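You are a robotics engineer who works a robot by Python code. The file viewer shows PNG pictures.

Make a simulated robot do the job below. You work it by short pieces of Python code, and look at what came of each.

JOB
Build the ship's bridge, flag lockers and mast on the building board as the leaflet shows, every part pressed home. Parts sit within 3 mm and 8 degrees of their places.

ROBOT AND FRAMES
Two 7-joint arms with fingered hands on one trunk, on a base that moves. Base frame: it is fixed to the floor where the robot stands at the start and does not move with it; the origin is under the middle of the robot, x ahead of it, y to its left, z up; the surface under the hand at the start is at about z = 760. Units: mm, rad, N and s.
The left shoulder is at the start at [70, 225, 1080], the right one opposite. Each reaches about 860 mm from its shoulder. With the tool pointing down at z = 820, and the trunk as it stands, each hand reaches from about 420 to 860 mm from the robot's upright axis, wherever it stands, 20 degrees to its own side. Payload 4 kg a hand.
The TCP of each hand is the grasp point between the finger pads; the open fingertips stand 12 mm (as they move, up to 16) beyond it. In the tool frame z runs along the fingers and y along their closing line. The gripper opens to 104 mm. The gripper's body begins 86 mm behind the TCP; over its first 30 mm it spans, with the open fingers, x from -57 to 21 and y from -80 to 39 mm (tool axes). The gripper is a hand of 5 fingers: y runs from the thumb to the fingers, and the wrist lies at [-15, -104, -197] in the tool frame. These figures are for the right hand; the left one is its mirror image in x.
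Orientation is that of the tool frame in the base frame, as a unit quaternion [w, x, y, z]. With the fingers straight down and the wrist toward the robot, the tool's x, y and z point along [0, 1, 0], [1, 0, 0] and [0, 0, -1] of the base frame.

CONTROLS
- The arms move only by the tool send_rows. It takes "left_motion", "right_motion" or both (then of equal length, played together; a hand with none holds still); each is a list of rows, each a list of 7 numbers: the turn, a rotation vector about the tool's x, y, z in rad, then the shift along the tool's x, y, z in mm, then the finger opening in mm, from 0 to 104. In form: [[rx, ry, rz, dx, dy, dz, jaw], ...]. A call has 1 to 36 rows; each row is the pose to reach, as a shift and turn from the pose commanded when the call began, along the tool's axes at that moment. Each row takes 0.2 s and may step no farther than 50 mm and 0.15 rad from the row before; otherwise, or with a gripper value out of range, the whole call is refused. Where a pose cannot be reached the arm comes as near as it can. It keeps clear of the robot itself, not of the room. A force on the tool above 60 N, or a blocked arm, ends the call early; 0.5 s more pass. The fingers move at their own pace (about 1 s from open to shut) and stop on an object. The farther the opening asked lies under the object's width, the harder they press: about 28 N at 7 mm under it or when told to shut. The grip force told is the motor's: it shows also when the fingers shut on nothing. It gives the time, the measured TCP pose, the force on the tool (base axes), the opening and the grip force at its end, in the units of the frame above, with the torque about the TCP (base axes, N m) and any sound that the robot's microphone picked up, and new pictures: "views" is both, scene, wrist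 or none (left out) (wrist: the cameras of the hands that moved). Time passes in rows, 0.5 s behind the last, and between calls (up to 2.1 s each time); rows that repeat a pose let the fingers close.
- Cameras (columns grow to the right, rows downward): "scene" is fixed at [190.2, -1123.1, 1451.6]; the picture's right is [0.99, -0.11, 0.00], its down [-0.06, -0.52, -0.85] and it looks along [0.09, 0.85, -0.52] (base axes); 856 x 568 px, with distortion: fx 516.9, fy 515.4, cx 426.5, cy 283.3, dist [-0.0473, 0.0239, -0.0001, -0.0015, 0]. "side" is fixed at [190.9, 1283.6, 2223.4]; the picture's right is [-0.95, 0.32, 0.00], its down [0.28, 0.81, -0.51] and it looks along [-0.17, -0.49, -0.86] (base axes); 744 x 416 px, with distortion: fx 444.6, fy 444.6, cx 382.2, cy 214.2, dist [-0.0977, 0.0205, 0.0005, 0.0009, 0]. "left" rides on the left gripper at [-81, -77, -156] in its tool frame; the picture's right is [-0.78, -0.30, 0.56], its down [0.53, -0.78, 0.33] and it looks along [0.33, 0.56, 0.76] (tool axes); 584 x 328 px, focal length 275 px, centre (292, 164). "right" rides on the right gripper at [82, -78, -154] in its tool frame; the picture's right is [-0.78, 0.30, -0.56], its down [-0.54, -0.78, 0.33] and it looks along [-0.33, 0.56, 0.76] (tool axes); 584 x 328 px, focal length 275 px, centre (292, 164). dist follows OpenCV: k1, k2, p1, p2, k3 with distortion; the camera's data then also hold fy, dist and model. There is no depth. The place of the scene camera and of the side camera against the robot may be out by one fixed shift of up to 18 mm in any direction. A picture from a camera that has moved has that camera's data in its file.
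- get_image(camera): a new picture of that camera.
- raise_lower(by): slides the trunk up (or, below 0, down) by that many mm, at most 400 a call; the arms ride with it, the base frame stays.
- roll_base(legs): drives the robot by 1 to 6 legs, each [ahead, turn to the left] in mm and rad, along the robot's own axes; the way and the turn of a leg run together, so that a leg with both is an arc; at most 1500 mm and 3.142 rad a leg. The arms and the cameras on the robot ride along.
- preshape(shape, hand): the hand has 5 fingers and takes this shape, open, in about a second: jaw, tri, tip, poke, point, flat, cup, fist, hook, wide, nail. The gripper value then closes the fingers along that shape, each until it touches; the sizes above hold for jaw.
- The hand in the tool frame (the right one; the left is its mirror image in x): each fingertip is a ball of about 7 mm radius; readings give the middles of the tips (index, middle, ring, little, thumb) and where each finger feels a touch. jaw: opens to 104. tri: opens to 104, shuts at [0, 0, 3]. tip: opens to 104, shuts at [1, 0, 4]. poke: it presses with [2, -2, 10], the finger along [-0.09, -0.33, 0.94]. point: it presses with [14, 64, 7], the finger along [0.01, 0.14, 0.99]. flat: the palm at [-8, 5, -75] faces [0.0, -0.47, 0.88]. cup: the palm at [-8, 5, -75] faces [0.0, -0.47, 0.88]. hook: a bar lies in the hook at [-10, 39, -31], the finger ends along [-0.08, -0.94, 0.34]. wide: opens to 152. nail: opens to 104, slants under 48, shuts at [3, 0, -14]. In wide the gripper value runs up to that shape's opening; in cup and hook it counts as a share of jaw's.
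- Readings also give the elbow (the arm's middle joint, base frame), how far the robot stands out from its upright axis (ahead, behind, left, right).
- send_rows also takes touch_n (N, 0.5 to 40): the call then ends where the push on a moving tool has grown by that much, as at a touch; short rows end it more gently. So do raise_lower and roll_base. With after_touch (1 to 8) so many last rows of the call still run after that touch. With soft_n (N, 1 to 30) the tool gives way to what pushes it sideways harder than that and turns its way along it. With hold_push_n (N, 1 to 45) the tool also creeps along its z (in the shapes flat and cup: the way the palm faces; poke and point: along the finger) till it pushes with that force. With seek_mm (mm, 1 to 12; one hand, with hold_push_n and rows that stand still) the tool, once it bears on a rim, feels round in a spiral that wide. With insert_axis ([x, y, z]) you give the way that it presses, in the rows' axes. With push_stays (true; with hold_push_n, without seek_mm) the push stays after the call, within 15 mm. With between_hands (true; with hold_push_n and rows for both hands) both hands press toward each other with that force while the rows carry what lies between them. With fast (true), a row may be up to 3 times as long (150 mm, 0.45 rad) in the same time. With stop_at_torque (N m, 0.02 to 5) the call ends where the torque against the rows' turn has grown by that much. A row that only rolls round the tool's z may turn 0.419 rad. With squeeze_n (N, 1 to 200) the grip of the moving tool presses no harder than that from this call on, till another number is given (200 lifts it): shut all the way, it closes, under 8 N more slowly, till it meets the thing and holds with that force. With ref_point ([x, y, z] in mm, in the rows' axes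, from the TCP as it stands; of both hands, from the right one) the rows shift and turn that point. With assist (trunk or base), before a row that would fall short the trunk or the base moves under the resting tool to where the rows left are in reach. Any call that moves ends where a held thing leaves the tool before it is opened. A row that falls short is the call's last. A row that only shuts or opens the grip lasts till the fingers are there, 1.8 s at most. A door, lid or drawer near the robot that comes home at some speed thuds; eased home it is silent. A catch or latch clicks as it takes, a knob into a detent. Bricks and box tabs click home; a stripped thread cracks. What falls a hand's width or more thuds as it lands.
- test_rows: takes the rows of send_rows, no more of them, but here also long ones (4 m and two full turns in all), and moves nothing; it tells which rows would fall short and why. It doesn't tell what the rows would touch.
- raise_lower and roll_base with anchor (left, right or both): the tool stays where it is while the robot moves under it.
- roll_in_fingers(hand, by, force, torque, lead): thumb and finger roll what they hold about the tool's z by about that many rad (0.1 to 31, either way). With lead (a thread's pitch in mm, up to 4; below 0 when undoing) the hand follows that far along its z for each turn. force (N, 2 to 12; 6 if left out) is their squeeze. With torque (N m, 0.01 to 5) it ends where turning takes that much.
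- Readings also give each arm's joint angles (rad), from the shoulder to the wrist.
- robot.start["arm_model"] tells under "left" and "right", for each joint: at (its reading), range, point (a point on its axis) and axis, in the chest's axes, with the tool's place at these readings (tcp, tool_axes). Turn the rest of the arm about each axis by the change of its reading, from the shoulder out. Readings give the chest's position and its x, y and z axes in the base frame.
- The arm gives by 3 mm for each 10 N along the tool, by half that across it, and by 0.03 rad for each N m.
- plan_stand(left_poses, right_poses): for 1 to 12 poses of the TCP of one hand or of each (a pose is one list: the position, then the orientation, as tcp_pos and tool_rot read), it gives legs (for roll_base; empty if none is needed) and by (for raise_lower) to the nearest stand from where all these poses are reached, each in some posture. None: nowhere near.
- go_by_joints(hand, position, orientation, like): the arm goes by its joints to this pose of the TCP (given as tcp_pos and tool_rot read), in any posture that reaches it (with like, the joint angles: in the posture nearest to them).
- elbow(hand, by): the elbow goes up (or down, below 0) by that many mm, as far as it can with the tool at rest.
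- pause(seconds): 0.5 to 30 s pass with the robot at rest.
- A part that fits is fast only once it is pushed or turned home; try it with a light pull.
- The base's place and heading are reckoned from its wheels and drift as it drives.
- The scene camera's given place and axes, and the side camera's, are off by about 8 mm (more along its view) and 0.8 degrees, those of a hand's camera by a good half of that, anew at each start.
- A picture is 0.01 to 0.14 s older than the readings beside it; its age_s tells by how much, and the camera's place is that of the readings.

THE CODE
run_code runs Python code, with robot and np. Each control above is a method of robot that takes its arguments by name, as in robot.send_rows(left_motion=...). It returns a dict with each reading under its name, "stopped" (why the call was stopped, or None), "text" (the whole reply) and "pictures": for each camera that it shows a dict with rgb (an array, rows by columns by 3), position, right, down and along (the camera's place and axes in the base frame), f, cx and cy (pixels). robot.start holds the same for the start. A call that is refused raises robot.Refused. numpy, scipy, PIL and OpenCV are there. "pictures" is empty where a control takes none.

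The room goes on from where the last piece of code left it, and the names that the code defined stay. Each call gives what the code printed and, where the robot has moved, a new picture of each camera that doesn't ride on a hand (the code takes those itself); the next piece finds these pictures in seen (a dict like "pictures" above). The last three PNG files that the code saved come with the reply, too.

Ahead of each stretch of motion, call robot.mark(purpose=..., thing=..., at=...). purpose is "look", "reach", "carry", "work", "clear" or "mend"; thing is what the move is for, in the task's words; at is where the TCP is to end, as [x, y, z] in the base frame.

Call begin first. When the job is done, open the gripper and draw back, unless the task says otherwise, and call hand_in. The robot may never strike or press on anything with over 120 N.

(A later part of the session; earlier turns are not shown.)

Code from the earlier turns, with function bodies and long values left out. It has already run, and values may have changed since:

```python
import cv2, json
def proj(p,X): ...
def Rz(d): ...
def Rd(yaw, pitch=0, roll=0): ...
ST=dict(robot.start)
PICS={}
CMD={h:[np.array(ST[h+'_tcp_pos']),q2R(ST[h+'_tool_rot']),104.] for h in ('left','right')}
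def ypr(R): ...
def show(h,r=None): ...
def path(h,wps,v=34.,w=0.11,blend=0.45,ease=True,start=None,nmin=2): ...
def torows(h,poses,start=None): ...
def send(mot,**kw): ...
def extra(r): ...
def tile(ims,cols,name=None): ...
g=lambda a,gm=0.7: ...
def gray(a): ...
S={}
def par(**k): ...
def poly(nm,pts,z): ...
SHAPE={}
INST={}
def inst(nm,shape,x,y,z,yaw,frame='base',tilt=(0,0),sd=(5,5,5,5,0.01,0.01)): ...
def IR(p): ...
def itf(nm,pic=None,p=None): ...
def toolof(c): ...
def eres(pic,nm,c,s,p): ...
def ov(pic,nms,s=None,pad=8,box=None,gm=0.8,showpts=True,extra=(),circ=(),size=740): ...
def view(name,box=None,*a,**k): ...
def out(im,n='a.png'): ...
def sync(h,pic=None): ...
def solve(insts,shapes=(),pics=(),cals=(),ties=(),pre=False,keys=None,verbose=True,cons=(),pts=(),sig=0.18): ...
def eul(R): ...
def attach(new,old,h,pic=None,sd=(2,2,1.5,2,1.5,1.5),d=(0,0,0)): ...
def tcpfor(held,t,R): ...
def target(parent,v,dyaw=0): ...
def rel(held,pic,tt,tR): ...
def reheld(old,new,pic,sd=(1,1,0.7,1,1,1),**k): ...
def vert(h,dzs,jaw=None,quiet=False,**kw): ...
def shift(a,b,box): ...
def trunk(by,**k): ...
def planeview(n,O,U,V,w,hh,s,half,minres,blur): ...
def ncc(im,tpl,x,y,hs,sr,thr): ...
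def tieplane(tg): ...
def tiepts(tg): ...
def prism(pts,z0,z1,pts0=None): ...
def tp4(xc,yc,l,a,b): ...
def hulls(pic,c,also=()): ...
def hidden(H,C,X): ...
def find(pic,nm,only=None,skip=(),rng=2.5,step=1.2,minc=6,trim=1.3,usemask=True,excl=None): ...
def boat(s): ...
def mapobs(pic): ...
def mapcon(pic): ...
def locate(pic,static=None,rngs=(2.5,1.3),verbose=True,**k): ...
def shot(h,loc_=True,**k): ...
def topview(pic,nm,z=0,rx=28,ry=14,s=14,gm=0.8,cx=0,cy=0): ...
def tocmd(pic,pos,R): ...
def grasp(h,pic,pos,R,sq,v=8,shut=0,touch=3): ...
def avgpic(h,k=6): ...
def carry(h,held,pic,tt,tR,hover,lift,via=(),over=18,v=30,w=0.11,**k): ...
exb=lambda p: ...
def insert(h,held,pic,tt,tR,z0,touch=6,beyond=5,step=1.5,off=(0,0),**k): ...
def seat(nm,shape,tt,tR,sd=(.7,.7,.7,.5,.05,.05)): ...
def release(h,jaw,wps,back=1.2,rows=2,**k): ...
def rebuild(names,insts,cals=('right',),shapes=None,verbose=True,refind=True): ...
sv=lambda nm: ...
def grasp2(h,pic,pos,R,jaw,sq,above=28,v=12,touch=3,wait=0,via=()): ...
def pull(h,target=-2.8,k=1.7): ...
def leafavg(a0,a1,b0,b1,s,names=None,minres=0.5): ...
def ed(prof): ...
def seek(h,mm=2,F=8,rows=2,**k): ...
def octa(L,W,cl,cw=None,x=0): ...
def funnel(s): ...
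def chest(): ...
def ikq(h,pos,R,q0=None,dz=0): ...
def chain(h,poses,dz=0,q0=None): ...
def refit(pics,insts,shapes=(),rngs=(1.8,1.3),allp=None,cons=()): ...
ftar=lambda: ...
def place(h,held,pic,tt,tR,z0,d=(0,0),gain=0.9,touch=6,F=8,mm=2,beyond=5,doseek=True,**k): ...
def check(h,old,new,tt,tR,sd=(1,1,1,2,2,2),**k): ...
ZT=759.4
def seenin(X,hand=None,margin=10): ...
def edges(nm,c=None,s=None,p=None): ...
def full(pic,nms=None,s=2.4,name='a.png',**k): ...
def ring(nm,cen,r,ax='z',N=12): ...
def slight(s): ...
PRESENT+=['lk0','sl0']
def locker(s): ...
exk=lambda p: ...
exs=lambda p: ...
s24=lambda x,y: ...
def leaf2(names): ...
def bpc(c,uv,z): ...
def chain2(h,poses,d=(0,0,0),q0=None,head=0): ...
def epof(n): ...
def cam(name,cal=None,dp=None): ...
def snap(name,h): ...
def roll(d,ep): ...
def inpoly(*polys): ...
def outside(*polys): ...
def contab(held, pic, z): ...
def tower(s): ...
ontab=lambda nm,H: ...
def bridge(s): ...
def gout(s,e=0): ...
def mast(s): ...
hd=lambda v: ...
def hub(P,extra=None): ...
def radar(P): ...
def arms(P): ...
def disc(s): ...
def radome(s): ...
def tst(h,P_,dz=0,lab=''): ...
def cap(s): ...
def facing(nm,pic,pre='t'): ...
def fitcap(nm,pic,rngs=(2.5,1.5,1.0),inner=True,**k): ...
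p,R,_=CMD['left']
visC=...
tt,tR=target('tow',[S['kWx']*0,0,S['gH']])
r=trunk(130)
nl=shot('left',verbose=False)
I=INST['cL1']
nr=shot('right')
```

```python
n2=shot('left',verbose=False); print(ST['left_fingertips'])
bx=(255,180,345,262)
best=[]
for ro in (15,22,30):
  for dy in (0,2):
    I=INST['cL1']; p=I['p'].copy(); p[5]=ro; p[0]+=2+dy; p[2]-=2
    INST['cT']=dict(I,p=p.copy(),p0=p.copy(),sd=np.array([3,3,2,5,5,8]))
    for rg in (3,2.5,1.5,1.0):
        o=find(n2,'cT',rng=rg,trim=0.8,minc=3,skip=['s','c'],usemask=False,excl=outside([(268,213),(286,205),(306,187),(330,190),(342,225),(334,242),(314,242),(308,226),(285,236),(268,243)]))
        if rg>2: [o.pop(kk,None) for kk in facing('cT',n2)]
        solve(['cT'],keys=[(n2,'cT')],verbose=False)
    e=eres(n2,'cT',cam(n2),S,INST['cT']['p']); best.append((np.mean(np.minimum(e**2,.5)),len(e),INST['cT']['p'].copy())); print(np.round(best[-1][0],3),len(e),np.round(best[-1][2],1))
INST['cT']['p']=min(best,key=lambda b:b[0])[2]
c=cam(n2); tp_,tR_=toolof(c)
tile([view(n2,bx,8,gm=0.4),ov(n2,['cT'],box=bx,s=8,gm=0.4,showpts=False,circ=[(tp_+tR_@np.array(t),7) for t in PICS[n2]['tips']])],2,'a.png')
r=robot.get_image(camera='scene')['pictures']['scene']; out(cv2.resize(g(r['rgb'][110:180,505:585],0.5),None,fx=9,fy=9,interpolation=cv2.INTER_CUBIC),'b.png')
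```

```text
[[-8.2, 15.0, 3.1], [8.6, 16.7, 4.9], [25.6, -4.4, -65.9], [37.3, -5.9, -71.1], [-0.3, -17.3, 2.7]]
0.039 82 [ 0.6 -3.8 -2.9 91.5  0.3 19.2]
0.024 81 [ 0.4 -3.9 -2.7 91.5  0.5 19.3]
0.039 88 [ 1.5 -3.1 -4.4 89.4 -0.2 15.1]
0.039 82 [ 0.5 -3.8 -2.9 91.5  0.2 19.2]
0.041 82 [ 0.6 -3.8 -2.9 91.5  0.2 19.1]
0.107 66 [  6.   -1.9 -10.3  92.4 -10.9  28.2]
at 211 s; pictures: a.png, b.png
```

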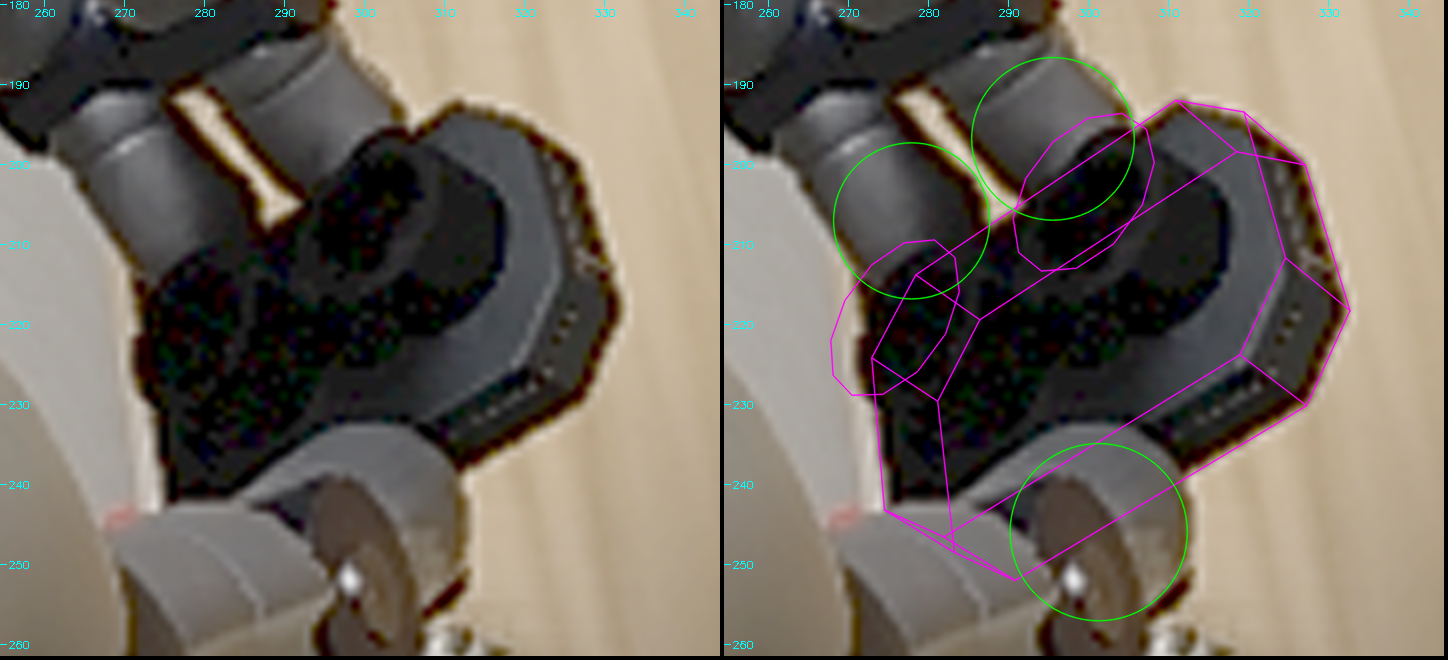

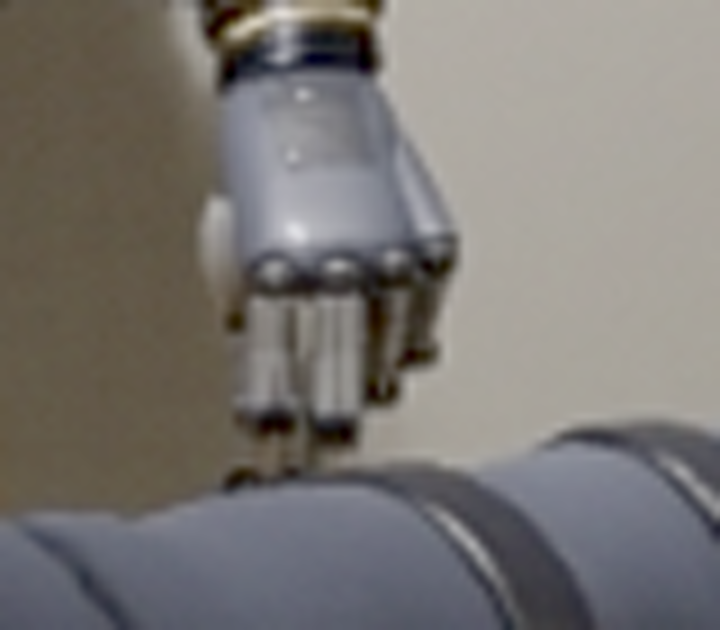

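```python
r=robot.get_image(camera='left'); print(r['text'][:300]); print({k:v for k,v in r['pictures']['left'].items() if k!='rgb'})
a=gray(PICS['L20']['rgb'])[185:245,265:338].astype(np.float32); b=gray(PICS['L21']['rgb'])[185:245,265:338].astype(np.float32)
print(cv2.phaseCorrelate(a,b),np.abs(a-b*a.mean()/b.mean()).mean())
print(robot.test_rows(left_motion=[[0,0,0,0,0,0,0]])['text'])
```

```text
taken
{'position': array([ 625.3,  546.4, 1051.5]), 'right': array([-0.7,  0.3, -0.6]), 'down': array([ 0.6,  0.7, -0.3]), 'along': array([ 0.3, -0.6, -0.7]), 'f': 275.2, 'cx': 292.0, 'cy': 164.0, 'age_s': 0.045}
((0.490096202258826, -0.0009733919547514347), 1.002615426990721) 0.5434072
every row is in reach
left fingertips at the last pose, as now bent (base frame): [[702.0, 445.0, 900.0], [719.0, 442.0, 899.0], [732.0, 465.0, 970.0], [744.0, 466.0, 975.0], [711.0, 477.0, 900.0]]
at 211 s; pictures: scene, side
```

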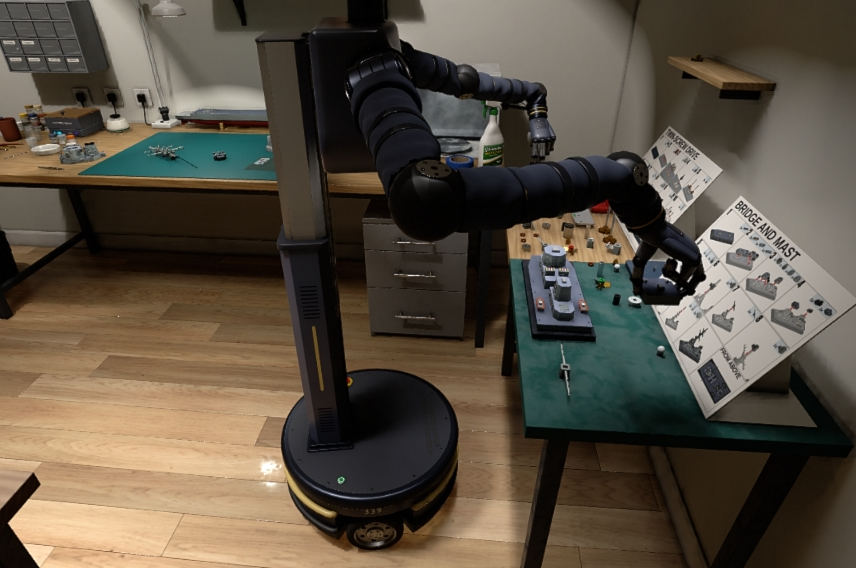

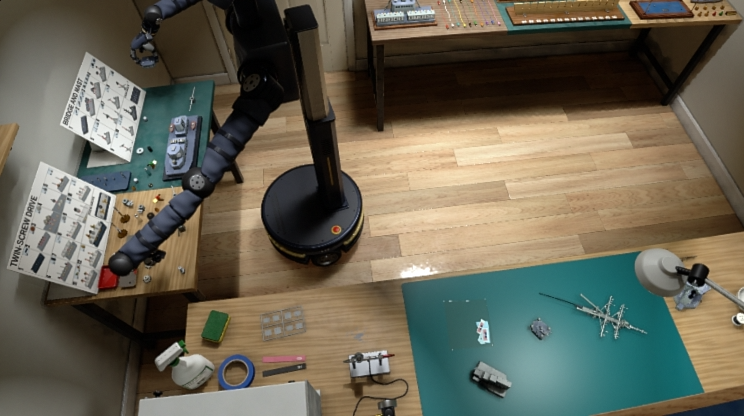

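```python
ims=[]
for p_,nm in [('L15','cap0'),('L17','cap1'),('L19','cL1'),('L21','cT')]:
    c=cam(p_); t,R=itf(nm,c if INST[nm]['frame']=='left' else None); L=[]
    for hh,col in ((0,(0,255,255)),(7,(255,255,0)),(10,(255,0,255))):
        for sx in (1,-1): L+=[(R@a+t,R@b+t,col) for a,b in ring('x',(sx*10.2,0,hh),7.0,N=16).values()]
    u=proj(c,t)[0]; bx=(int(u[0]-42),int(u[1]-34),int(u[0]+38),int(u[1]+30))
    im=view(p_,bx,8,gm=0.33); ims+=[im,view(p_,bx,8,gm=0.33,lines=L)]
tile(ims[:4],2,'a.png'); tile(ims[4:],2,'b.png')
tile([leafavg(360,392,245,268,22,minres=0.4)],1,'c.png')
```

```text
[('R0', np.float64(0.4)), ('R4', np.float64(1.04)), ('R5', np.float64(1.01)), ('R38', np.float64(0.47)), ('R39', np.float64(0.48)), ('R49', np.float64(0.74)), ('R50', np.float64(0.84)), ('R51', np.float64(0.74)), ('R54', np.float64(0.79))]
at 211 s; pictures: a.png, b.png, c.png
```

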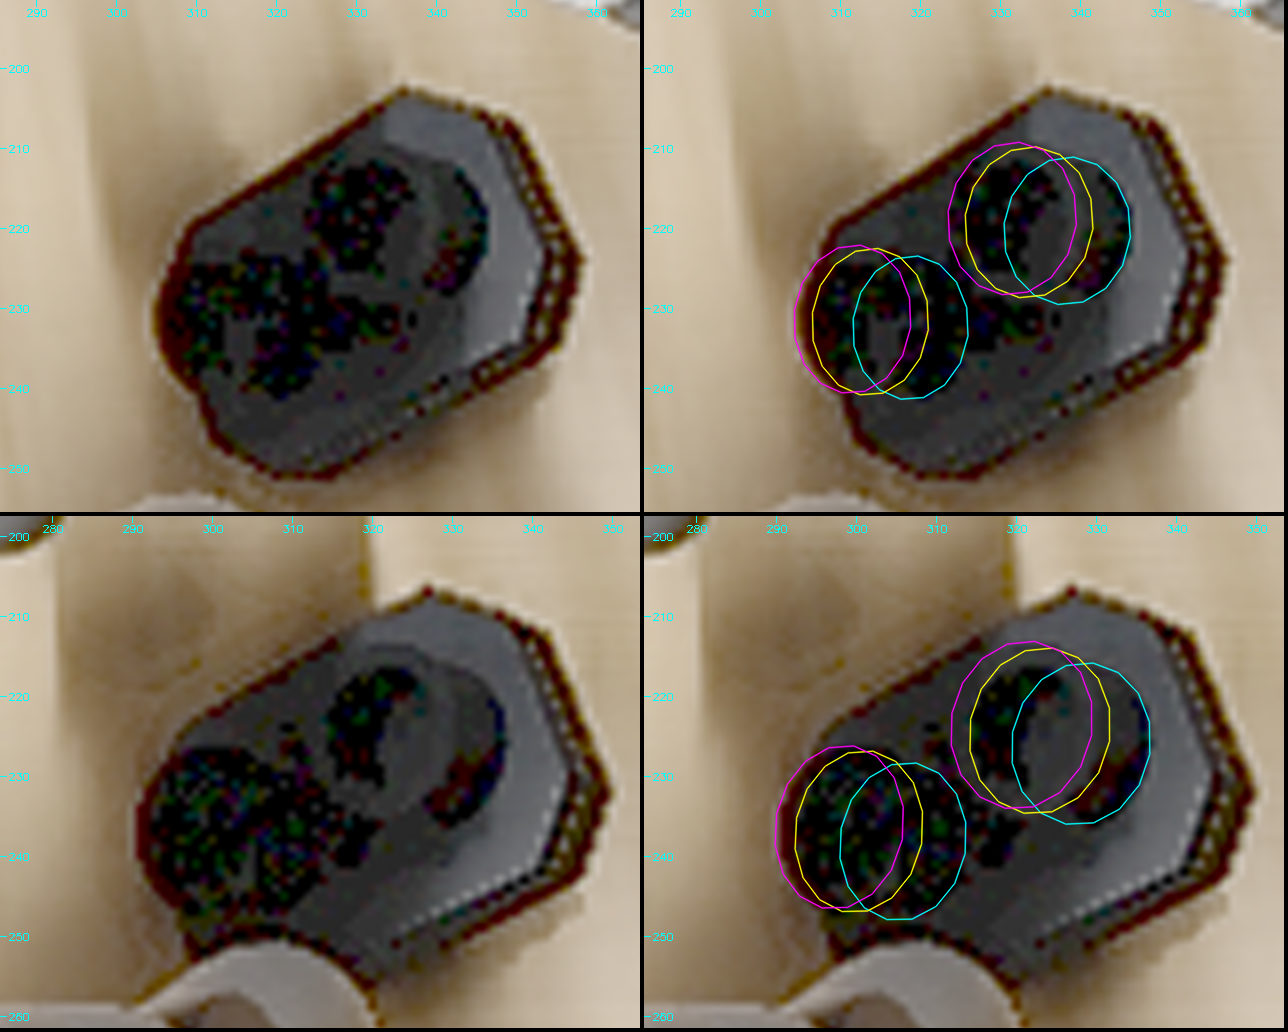

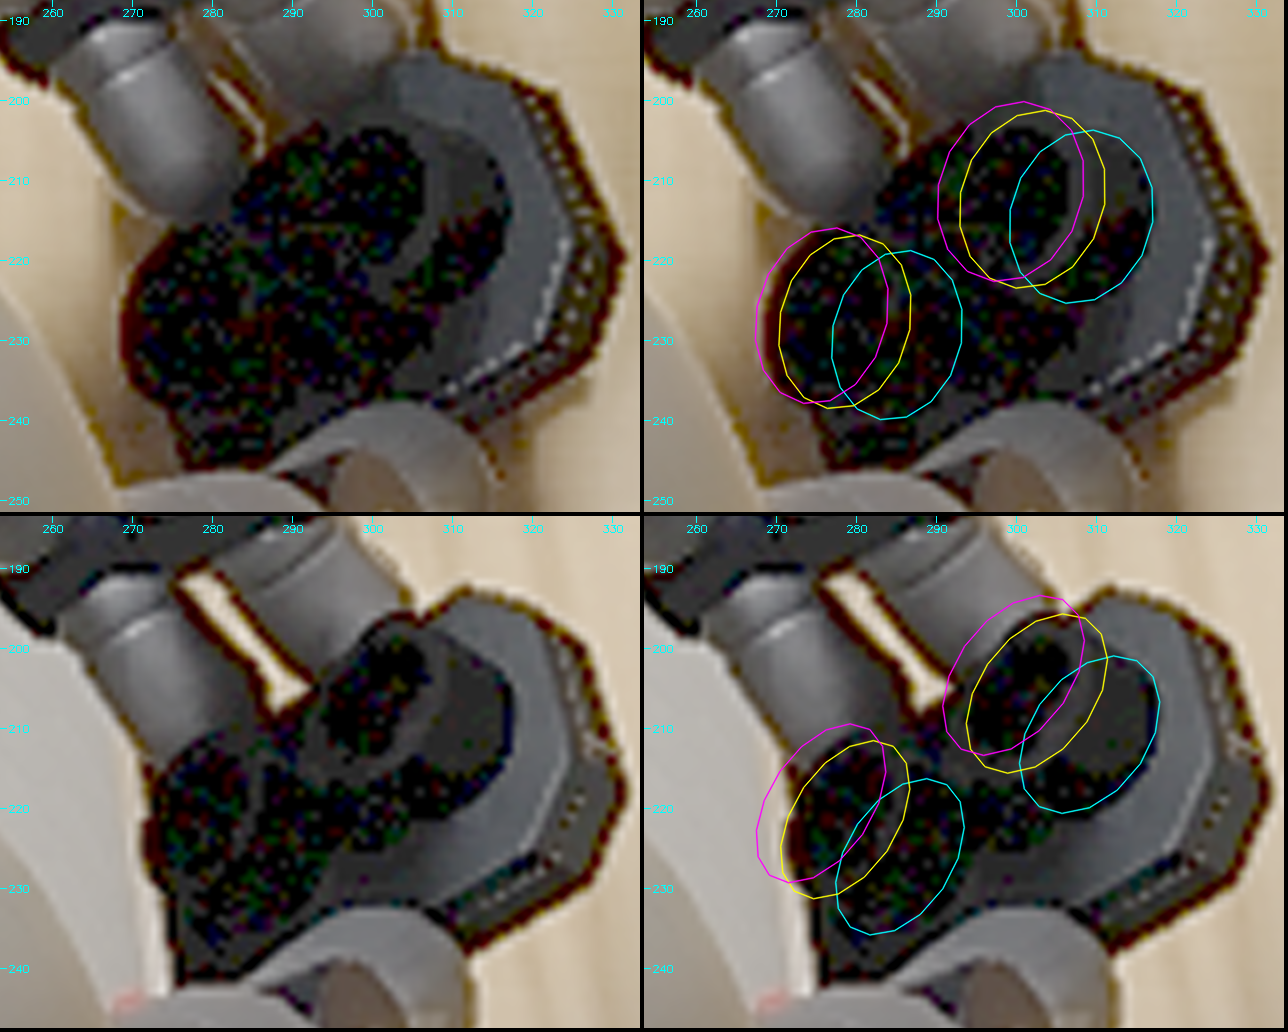

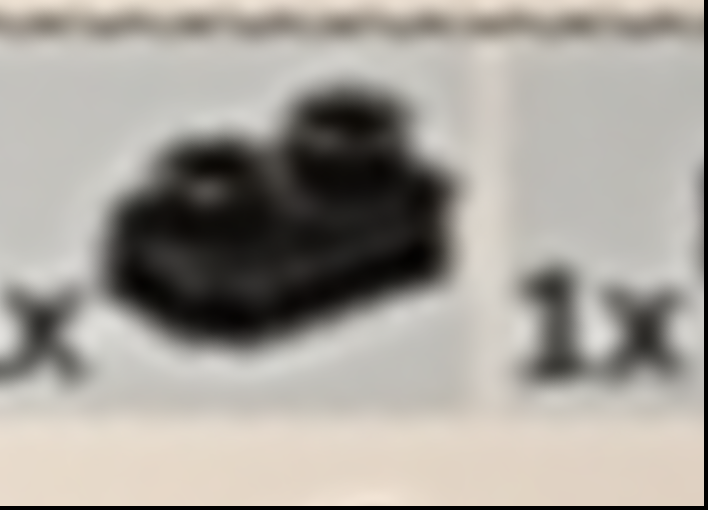

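```python
par(cph=(9.2,.5),cpx=(10.2,.4),cpr=(6.9,.3))
def cap(s):
    O=octa(s['cL'],s['cW'],s['cc'])
    return {**poly('t',O,0),**poly('f',O,-s['cH']),**ring('ca',(s['cpx'],0,s['cph']),s['cpr']),**ring('cb',(-s['cpx'],0,s['cph']),s['cpr']),
       **ring('cc',(s['cpx'],0,0),s['cpr']),**ring('cd',(-s['cpx'],0,0),s['cpr']),**{f's{i}':(np.r_[O[i],0],np.r_[O[i],-s['cH']]) for i in range(8)}}
SHAPE['cap']=cap
visT=outside([(268,211),(283,208),(289,207),(298,193),(306,187),(330,190),(342,225),(334,242),(313,240),(307,229),(296,229),(283,240),(268,242)])
def fitcap2(nm,pic,rngs=(1.5,1.2,1.0),excl=None,shapes=(),verbose=True,minc=3):
    for i,rg in enumerate(rngs):
        o=find(pic,nm,rng=rg,trim=0.7,minc=minc,skip=['s'],usemask=False,excl=excl,step=0.9)
        if rg>1.6: [o.pop(kk,None) for kk in facing(nm,pic)]
        solve([nm],shapes,keys=[(pic,nm)],verbose=verbose and i==len(rngs)-1)
res=[]
for ro,pi in [(19,0),(24,0),(24,5),(28,5),(22,-4)]:
    p=np.array([0.4,-3.9,-2.7,91.5,pi,ro]); INST['cT']=dict(INST['cT'],p=p.copy(),p0=p.copy(),sd=np.array([3,3,2,5,8,8]))
    fitcap2('cT','L21',rngs=(2.5,2,1.5,1.2,1.0),excl=visT,verbose=False)
    e=eres('L21','cT',cam('L21'),S,INST['cT']['p']); res.append((np.mean(np.minimum(e**2,.5)),len(e),INST['cT']['p'].copy())); print(np.round(res[-1][0],3),len(e),np.round(res[-1][2],1))
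INST['cT']['p']=min(res,key=lambda b:b[0])[2]; fitcap2('cT','L21',rngs=(1.0,),excl=visT)
out(ov('L21',['cT'],box=(258,183,342,255),s=12,gm=0.4),'a.png')
```

```text
0.043 184 [ 2.4 -2.2 -7.6 90.3  1.7 14.7]
0.045 183 [ 2.5 -2.2 -7.6 90.2  1.7 14.7]
0.043 184 [ 2.4 -2.2 -7.6 90.3  1.8 14.7]
0.043 183 [ 2.4 -2.2 -7.6 90.3  1.7 14.7]
0.043 184 [ 2.4 -2.2 -7.6 90.3  1.7 14.7]
i cT [2.42, -2.23, -7.61, 90.34, 1.72, 14.74] sd [0.1, 0.09, 0.2, 0.22, 0.2, 0.22]
rms {'L21:cT': 0.12}
at 211 s; pictures: a.png
```

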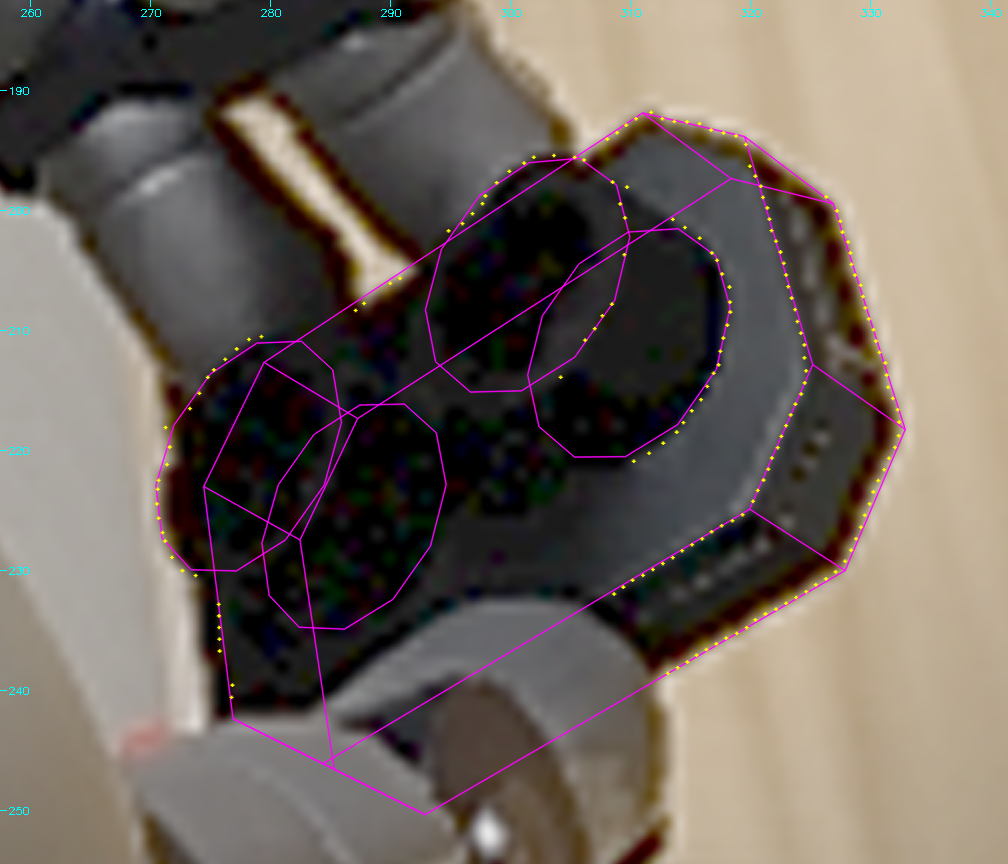

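```python
robot.mark(purpose='mend',thing='funnel cap',at=[707,357,776])
sR=Rz(57); hpL,hRL=tcpfor('cT',[707,357,ZT+9],sR); print(hpL,ypr(hRL)); hRL=Rd(ypr(hRL)[0],ypr(hRL)[1]-1.5,ypr(hRL)[2])
hp,hR=tcpfor('gR2',tt+[0,0,10],tR); print(hp,ypr(hR))
psL=path('left',[([709,400,872],Rd(-62,7,1)),(hpL+[0,0,45],hRL),(hpL+[0,0,9],hRL)],v=26,w=0.10)
psR=path('right',[(hp+[-2,-70,42],hR),(hp+[0,0,18],hR),(hp,hR)],v=34)
print(len(psL),len(psR),robot.test_rows(left_motion=torows('left',psL+[psL[-1]]*(len(psR)-len(psL))),right_motion=torows('right',psR+[psR[-1]]*(len(psL)-len(psR))))['text'][:200])
r=send({'left':psL,'right':psR}); show('left'); show('right'); extra(r); print(ST['left_fingertips'],r.get('left_touch'))
nl=shot('left'); INST['cT2']=dict(INST['cT'],p=INST['cT']['p'].copy(),p0=INST['cT']['p'].copy()); fitcap2('cT2',nl,excl=visT); print(nl,itf('cT2',cam(nl))[0],eul(itf('cT2',cam(nl))[1]))
PRESENT.append('gR2'); nr=shot('right'); PRESENT.remove('gR2'); reheld('gR2','gR3',nr,minc=4); PICS[nr]['present'].remove('gR2'); d,e=rel('gR3',nr,tt,tR); print(nr)
out(ov(nl,['cT2'],box=(250,175,350,265),s=8,gm=0.4),'a.png'); full(nr,['deck','fdh','tow','gR3'],name='b.png')
```

```text
[704.5 361.  775.2] [-33.3  14.7   1.8]
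[618.3 -44.  876.6] [-11.9   0.2  -0.3]
14 15 every row is in reach
left fingertips at the last pose, as now bent (base frame): [[712.0, 346.0, 784.0], [723.0, 359.0, 783.0], [700.0, 391.0, 848.0], [704.0, 403.0, 853.0], [690.0, 370.0, 778.0]]
ri
left t 214.2 pos [703.7 360.  782.6] ypr [-33.5  13.3   1.5] F [0.4, 1.3, -0.3] M [0.0, 0.01, 0.0] gap 21.5 grip 9.9 stopped None
   q [0.304, 0.848, -0.539, 1.272, 1.621, -0.555, -0.942] chest [139.8, -0.8, 1262.3]
right t 214.2 pos [619.5 -44.8 874.2] ypr [-12.2  -0.   -0.4] F [0.3, 0.2, 0.7] M [0.0, -0.05, -0.03] gap 49.1 grip 15.1 stopped None
   q [0.567, 0.311, -1.068, 1.888, 0.028, -1.703, 1.255] chest [139.8, -0.8, 1262.3]
  >> left joints allow a turn about the tool's z of: [1.745, 0.0]
  >> right joints allow a turn about the tool's z of: [0.524, -4.363]
[[-7.6, 13.9, 2.6], [7.5, 17.2, 4.8], [25.6, -4.4, -65.9], [37.3, -5.9, -71.1], [0.4, -18.1, 2.0]] [[-10.1, 9.9, 3.5], [3.7, 13.8, 12.0], None, None, [-0.4, -13.5, 4.4]]
d L22 [-0.59, 0.32, 0.33, -0.46, -0.17, 0.49] sd [0.74, 0.68, 0.56, 0.28, 0.33, 0.32]
rms {}
map 64 0.04
true-cmd [-0.42, -2.74, -1.21] [-0.28, 0.12, -0.36]
i cT2 [1.48, -2.48, -7.34, 87.87, 4.05, 14.57] sd [0.1, 0.09, 0.2, 0.18, 0.18, 0.21]
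rms {'L22:cT2': 0.22}
L22 [705.4 354.6 776.1] [53.7  2.   1.3]
d R55 [-0.35, -0.12, 1.22, 0.17, 1.31, 0.4] sd [0.32, 0.26, 0.21, 0.08, 0.07, 0.1]
rms {'R55:deck': 0.05, 'R55:fdh': 0.08, 'R55:adh': 0.06, 'R55:tow': 0.21}
map 102 0.04
true-cmd [1.48, -0.8, -1.85] [-0.27, -0.25, -0.16]
i gR3 [0.45, 1.43, 2.68, 90.57, 2.1, 1.1] sd [0.07, 0.06, 0.16, 0.09, 0.15, 0.15]
rms {'R55:gR3': 0.08}
part - target (target axes): [-0.1, -1.27, 7.91] yaw,pitch,roll [-0.48, 2.57, 1.14]
R55
at 214 s; pictures: scene, side, a.png, b.png
```

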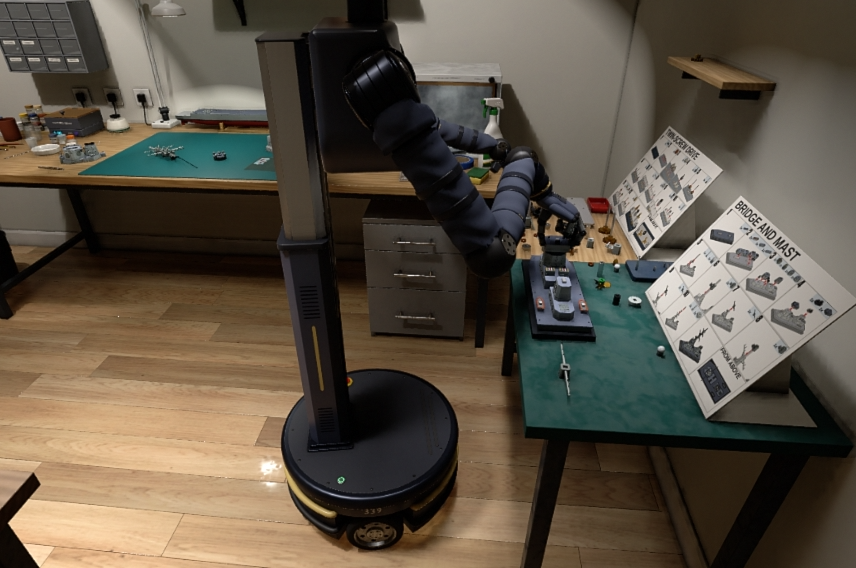

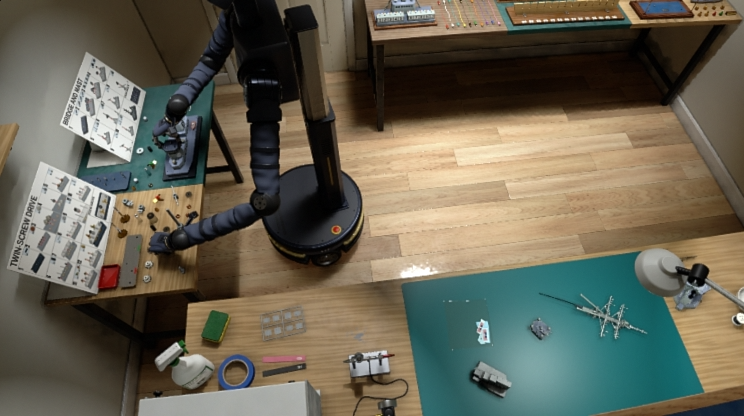

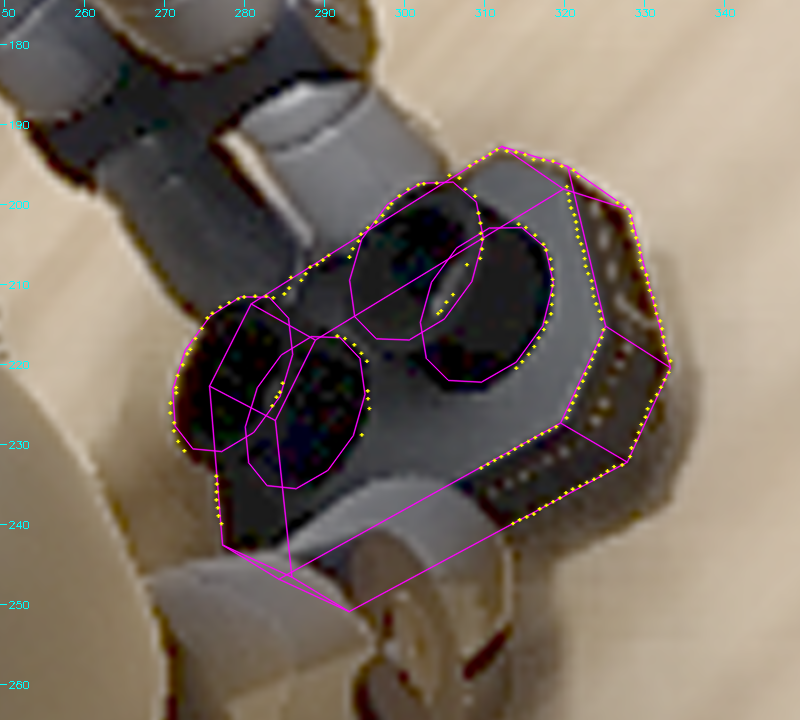

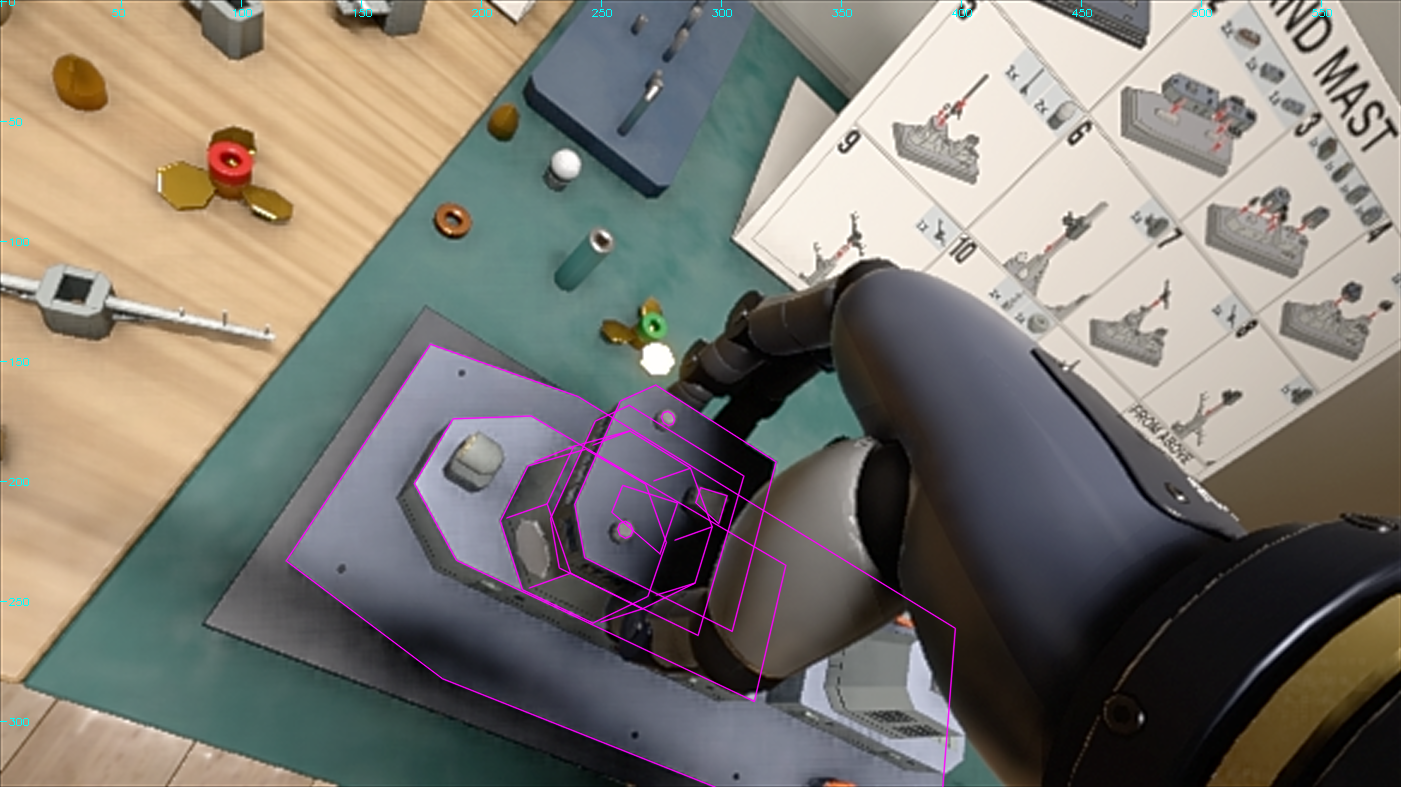

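```python
r=vert('left',[-2,-4,-5.5,-7,-8.3,-9.5],touch_n=3); print(r.get('left_touch'))
out(ov('R55',['gR3'],size=900,gm=0.55,pad=12),'a.png')
```

```text
left t 215.9 pos [704.6 361.  777.1] F [0.2, 0.4, 2.2] mean None M [0.01, 0.02, -0.03] gap 18.8 grip 10.4
  >> stopped in row 6 (left hand): the force on the tool changed by as much as was asked; the commanded pose now lies on the row's line, as far along as the tool got
[[-10.0, 11.4, 6.0], [3.7, 14.0, 11.0], None, None, [-1.6, -13.7, 5.6]]
at 216 s; pictures: scene, side, a.png
```

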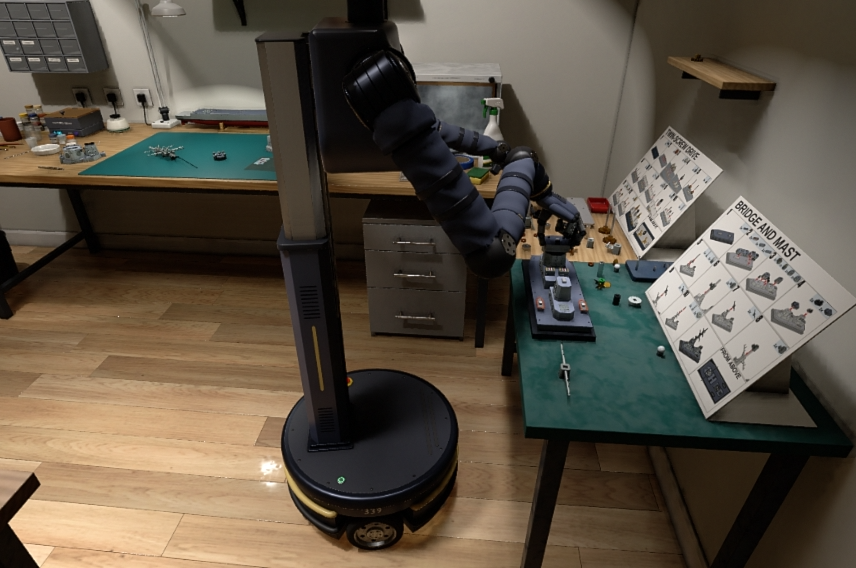

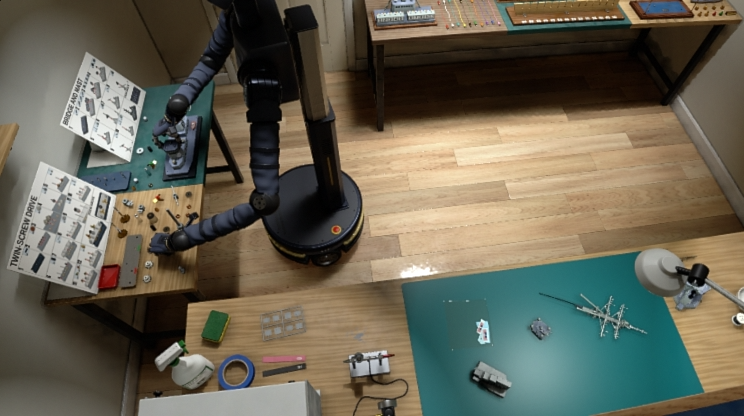

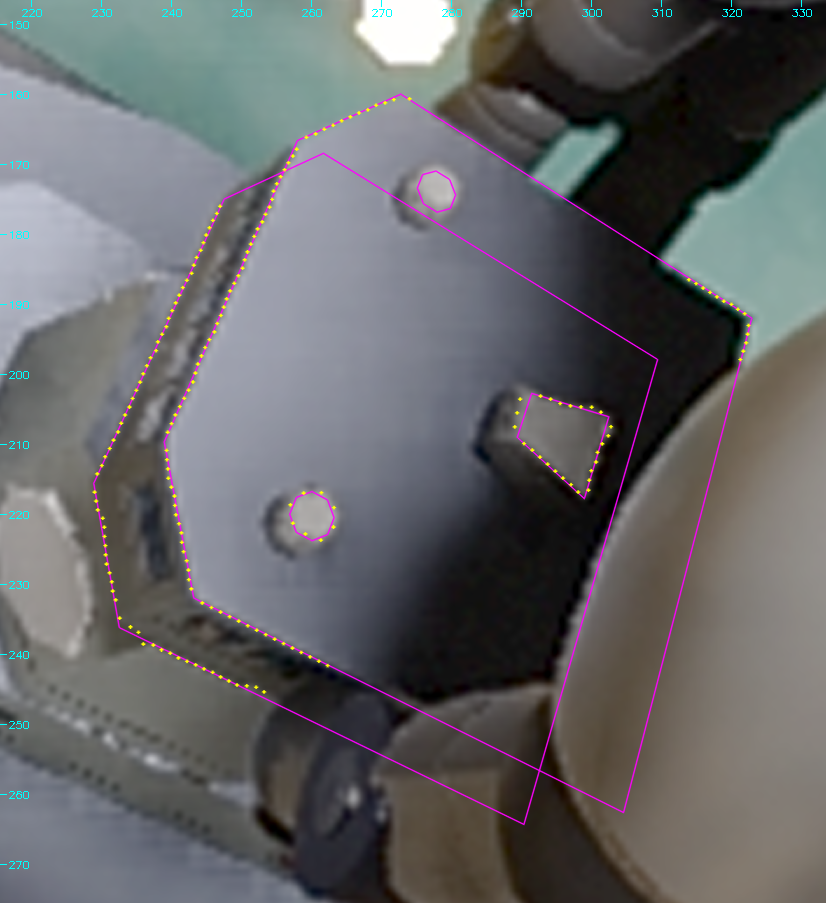

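```python
PRESENT.append('gR3'); nr=shot('right',verbose=False); PRESENT.remove('gR3'); reheld('gR3','gR4',nr,minc=4); PICS[nr]['present'].remove('gR3'); d,e=rel('gR4',nr,tt,tR); print(nr)
robot.mark(purpose='work',thing='bridge',at=tt.round().tolist())
r=place('right','gR4',nr,tt,tR,7,d,touch=7,doseek=False)
PRESENT.append('gR4'); nr=shot('right',verbose=False); PRESENT.remove('gR4'); reheld('gR4','gR5',nr,minc=4,sd=(1,1,1,2,2,2)); PICS[nr]['present'].remove('gR4'); d2,e2=rel('gR5',nr,tt,tR); print(nr)
out(ov(nr,['gR5','tow'],size=900,gm=0.55,pad=12),'a.png')
```

```text
i gR4 [0.56, 1.41, 2.54, 90.49, 1.92, 0.79] sd [0.07, 0.06, 0.16, 0.09, 0.15, 0.15]
rms {'R56:gR4': 0.09}
part - target (target axes): [-0.11, -1.01, 8.08] yaw,pitch,roll [-0.5, 2.3, 0.81]
R56
right t 218.2 pos [619.7 -44.  865.2] ypr [-11.9   0.7   1.9] F [0.3, -0.9, 5.2] M [0.01, 0.09, -0.01] gap 49.6 grip 14.8 stopped None
   q [0.534, 0.335, -1.065, 1.895, 0.009, -1.634, 1.276] chest [140.0, -0.3, 1264.5]
  >> right joints allow a turn about the tool's z of: [0.698, -4.363]
  >> heard: snap
by the readings the part is -1.2 above its seat
i gR5 [0.9, 1.06, 2.85, 90.45, 2.3, 1.3] sd [0.07, 0.06, 0.16, 0.09, 0.14, 0.14]
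rms {'R57:gR5': 0.08}
part - target (target axes): [-0.48, -0.72, -1.24] yaw,pitch,roll [-0.21, 0.39, 0.58]
R57
at 218 s; pictures: scene, side, a.png
```

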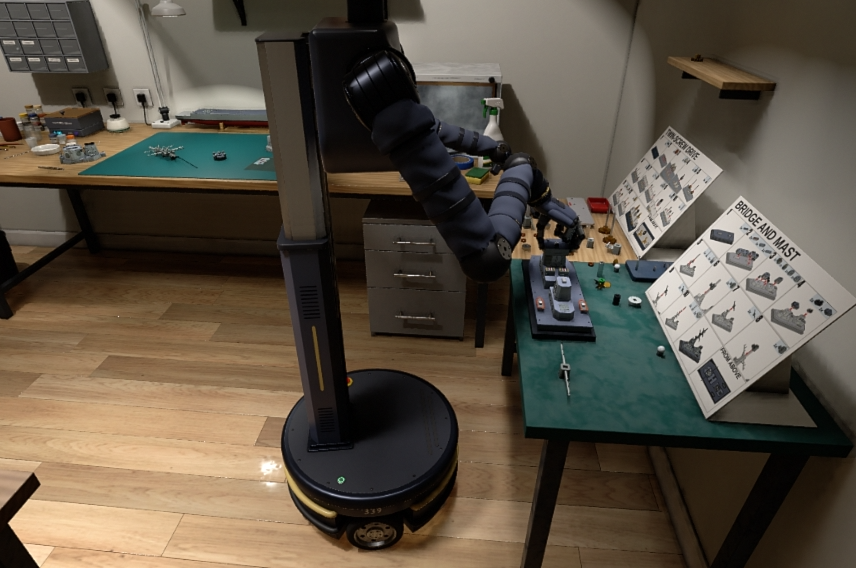

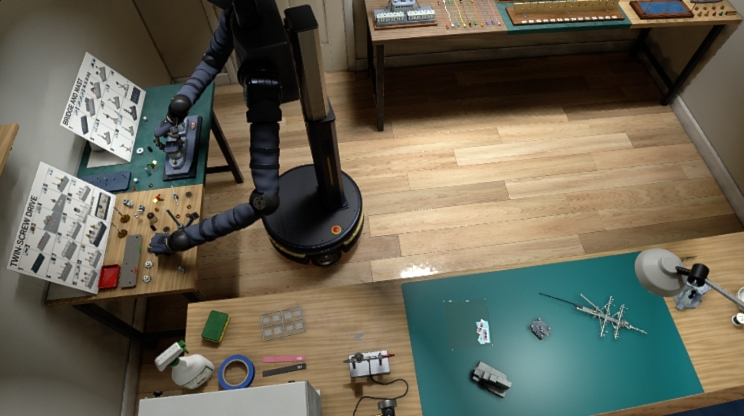

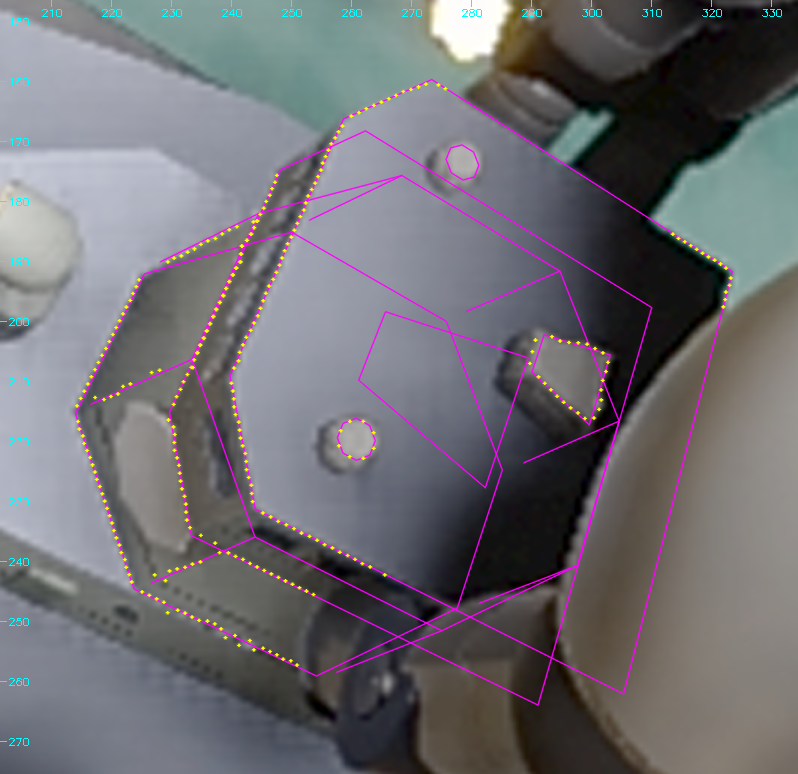

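```python
show('left')
p,Rc,j=CMD['right']; dz=(ST['right_contact_force'][2]+2.8)/1.9
psR=[(p+[0,0,dz*0.55],Rc,j)]+[(p+[0,0,dz],Rc,j)]*3
pl,Rl,_=CMD['left']; print(pl)
gRL=Rd(53.7-90,-0.7,0); cp,cR=tocmd('L22',np.array([705.2,354.8,ZT+19]),gRL)
psL=[(pl+[0,0,1],Rl,40)]*2+path('left',[(cp,cR,40)],start=[pl+[0,0,1],Rl,40],v=10,w=0.09)
robot.mark(purpose='work',thing='bridge',at=tt.round().tolist())
r=send({'left':psL,'right':psR}); show('left'); show('right'); print(r.get('right_mean force'))
nl=shot('left'); inst('cap2','cap',705.3,354.7,ZT+9,53.7,sd=(3,3,.2,4,.01,.01))
visO=outside([(262,215),(275,205),(300,188),(340,186),(350,225),(340,250),(322,250),(310,243),(290,250),(265,250)])
fitcap2('cap2',nl,rngs=(3,2,1.4,1.0),excl=visO); print(nl,toolof(cam(nl))[0],ypr(toolof(cam(nl))[1]))
out(ov(nl,['cap2'],box=(250,175,360,275),s=8,gm=0.4),'a.png')
```

```text
left t 218.2 pos [704.4 361.1 776.6] ypr [-33.5  13.3   1.5] F [0.2, -0.9, -0.1] M [0.01, -0.01, 0.02] gap 20.9 grip 9.9 stopped None
   q [0.305, 0.829, -0.534, 1.244, 1.634, -0.559, -0.976] chest [140.0, -0.3, 1264.5]
[704.5 361.  777.1]
left t 220.0 pos [705.2 357.8 777.7] ypr [-36.   -0.9   0.1] F [0.4, 0.1, 0.6] M [0.04, 0.04, -0.01] gap 39.5 grip 0.0 stopped None
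   q [0.508, 0.827, -0.709, 1.21, 1.375, -0.777, -0.677] chest [140.6, -0.1, 1264.4]
right t 220.0 pos [618.8 -43.6 866.6] ypr [-11.9   0.6   1.9] F [0.0, -1.5, -1.9] M [0.02, 0.1, 0.03] gap 49.3 grip 15.0 stopped None
   q [0.534, 0.335, -1.063, 1.897, 0.012, -1.639, 1.274] chest [140.6, -0.1, 1264.4]
None
d L23 [-0.76, 0.17, 0.44, -0.38, -0.39, 0.66] sd [0.74, 0.74, 0.64, 0.3, 0.31, 0.31]
rms {}
map 46 0.05
true-cmd [-0.37, -1.7, -1.26] [-0.07, 0.01, -0.4]
i cap2 [706.38, 354.37, 769.26, 52.8, 0.0, 0.0] sd [0.07, 0.03, 0.12, 0.13, 0.01, 0.01]
rms {'L23:cap2': 0.16}
L23 [705.7 355.7 778.5] [-36.1  -0.8   0. ]
at 220 s; pictures: scene, side, a.png
```

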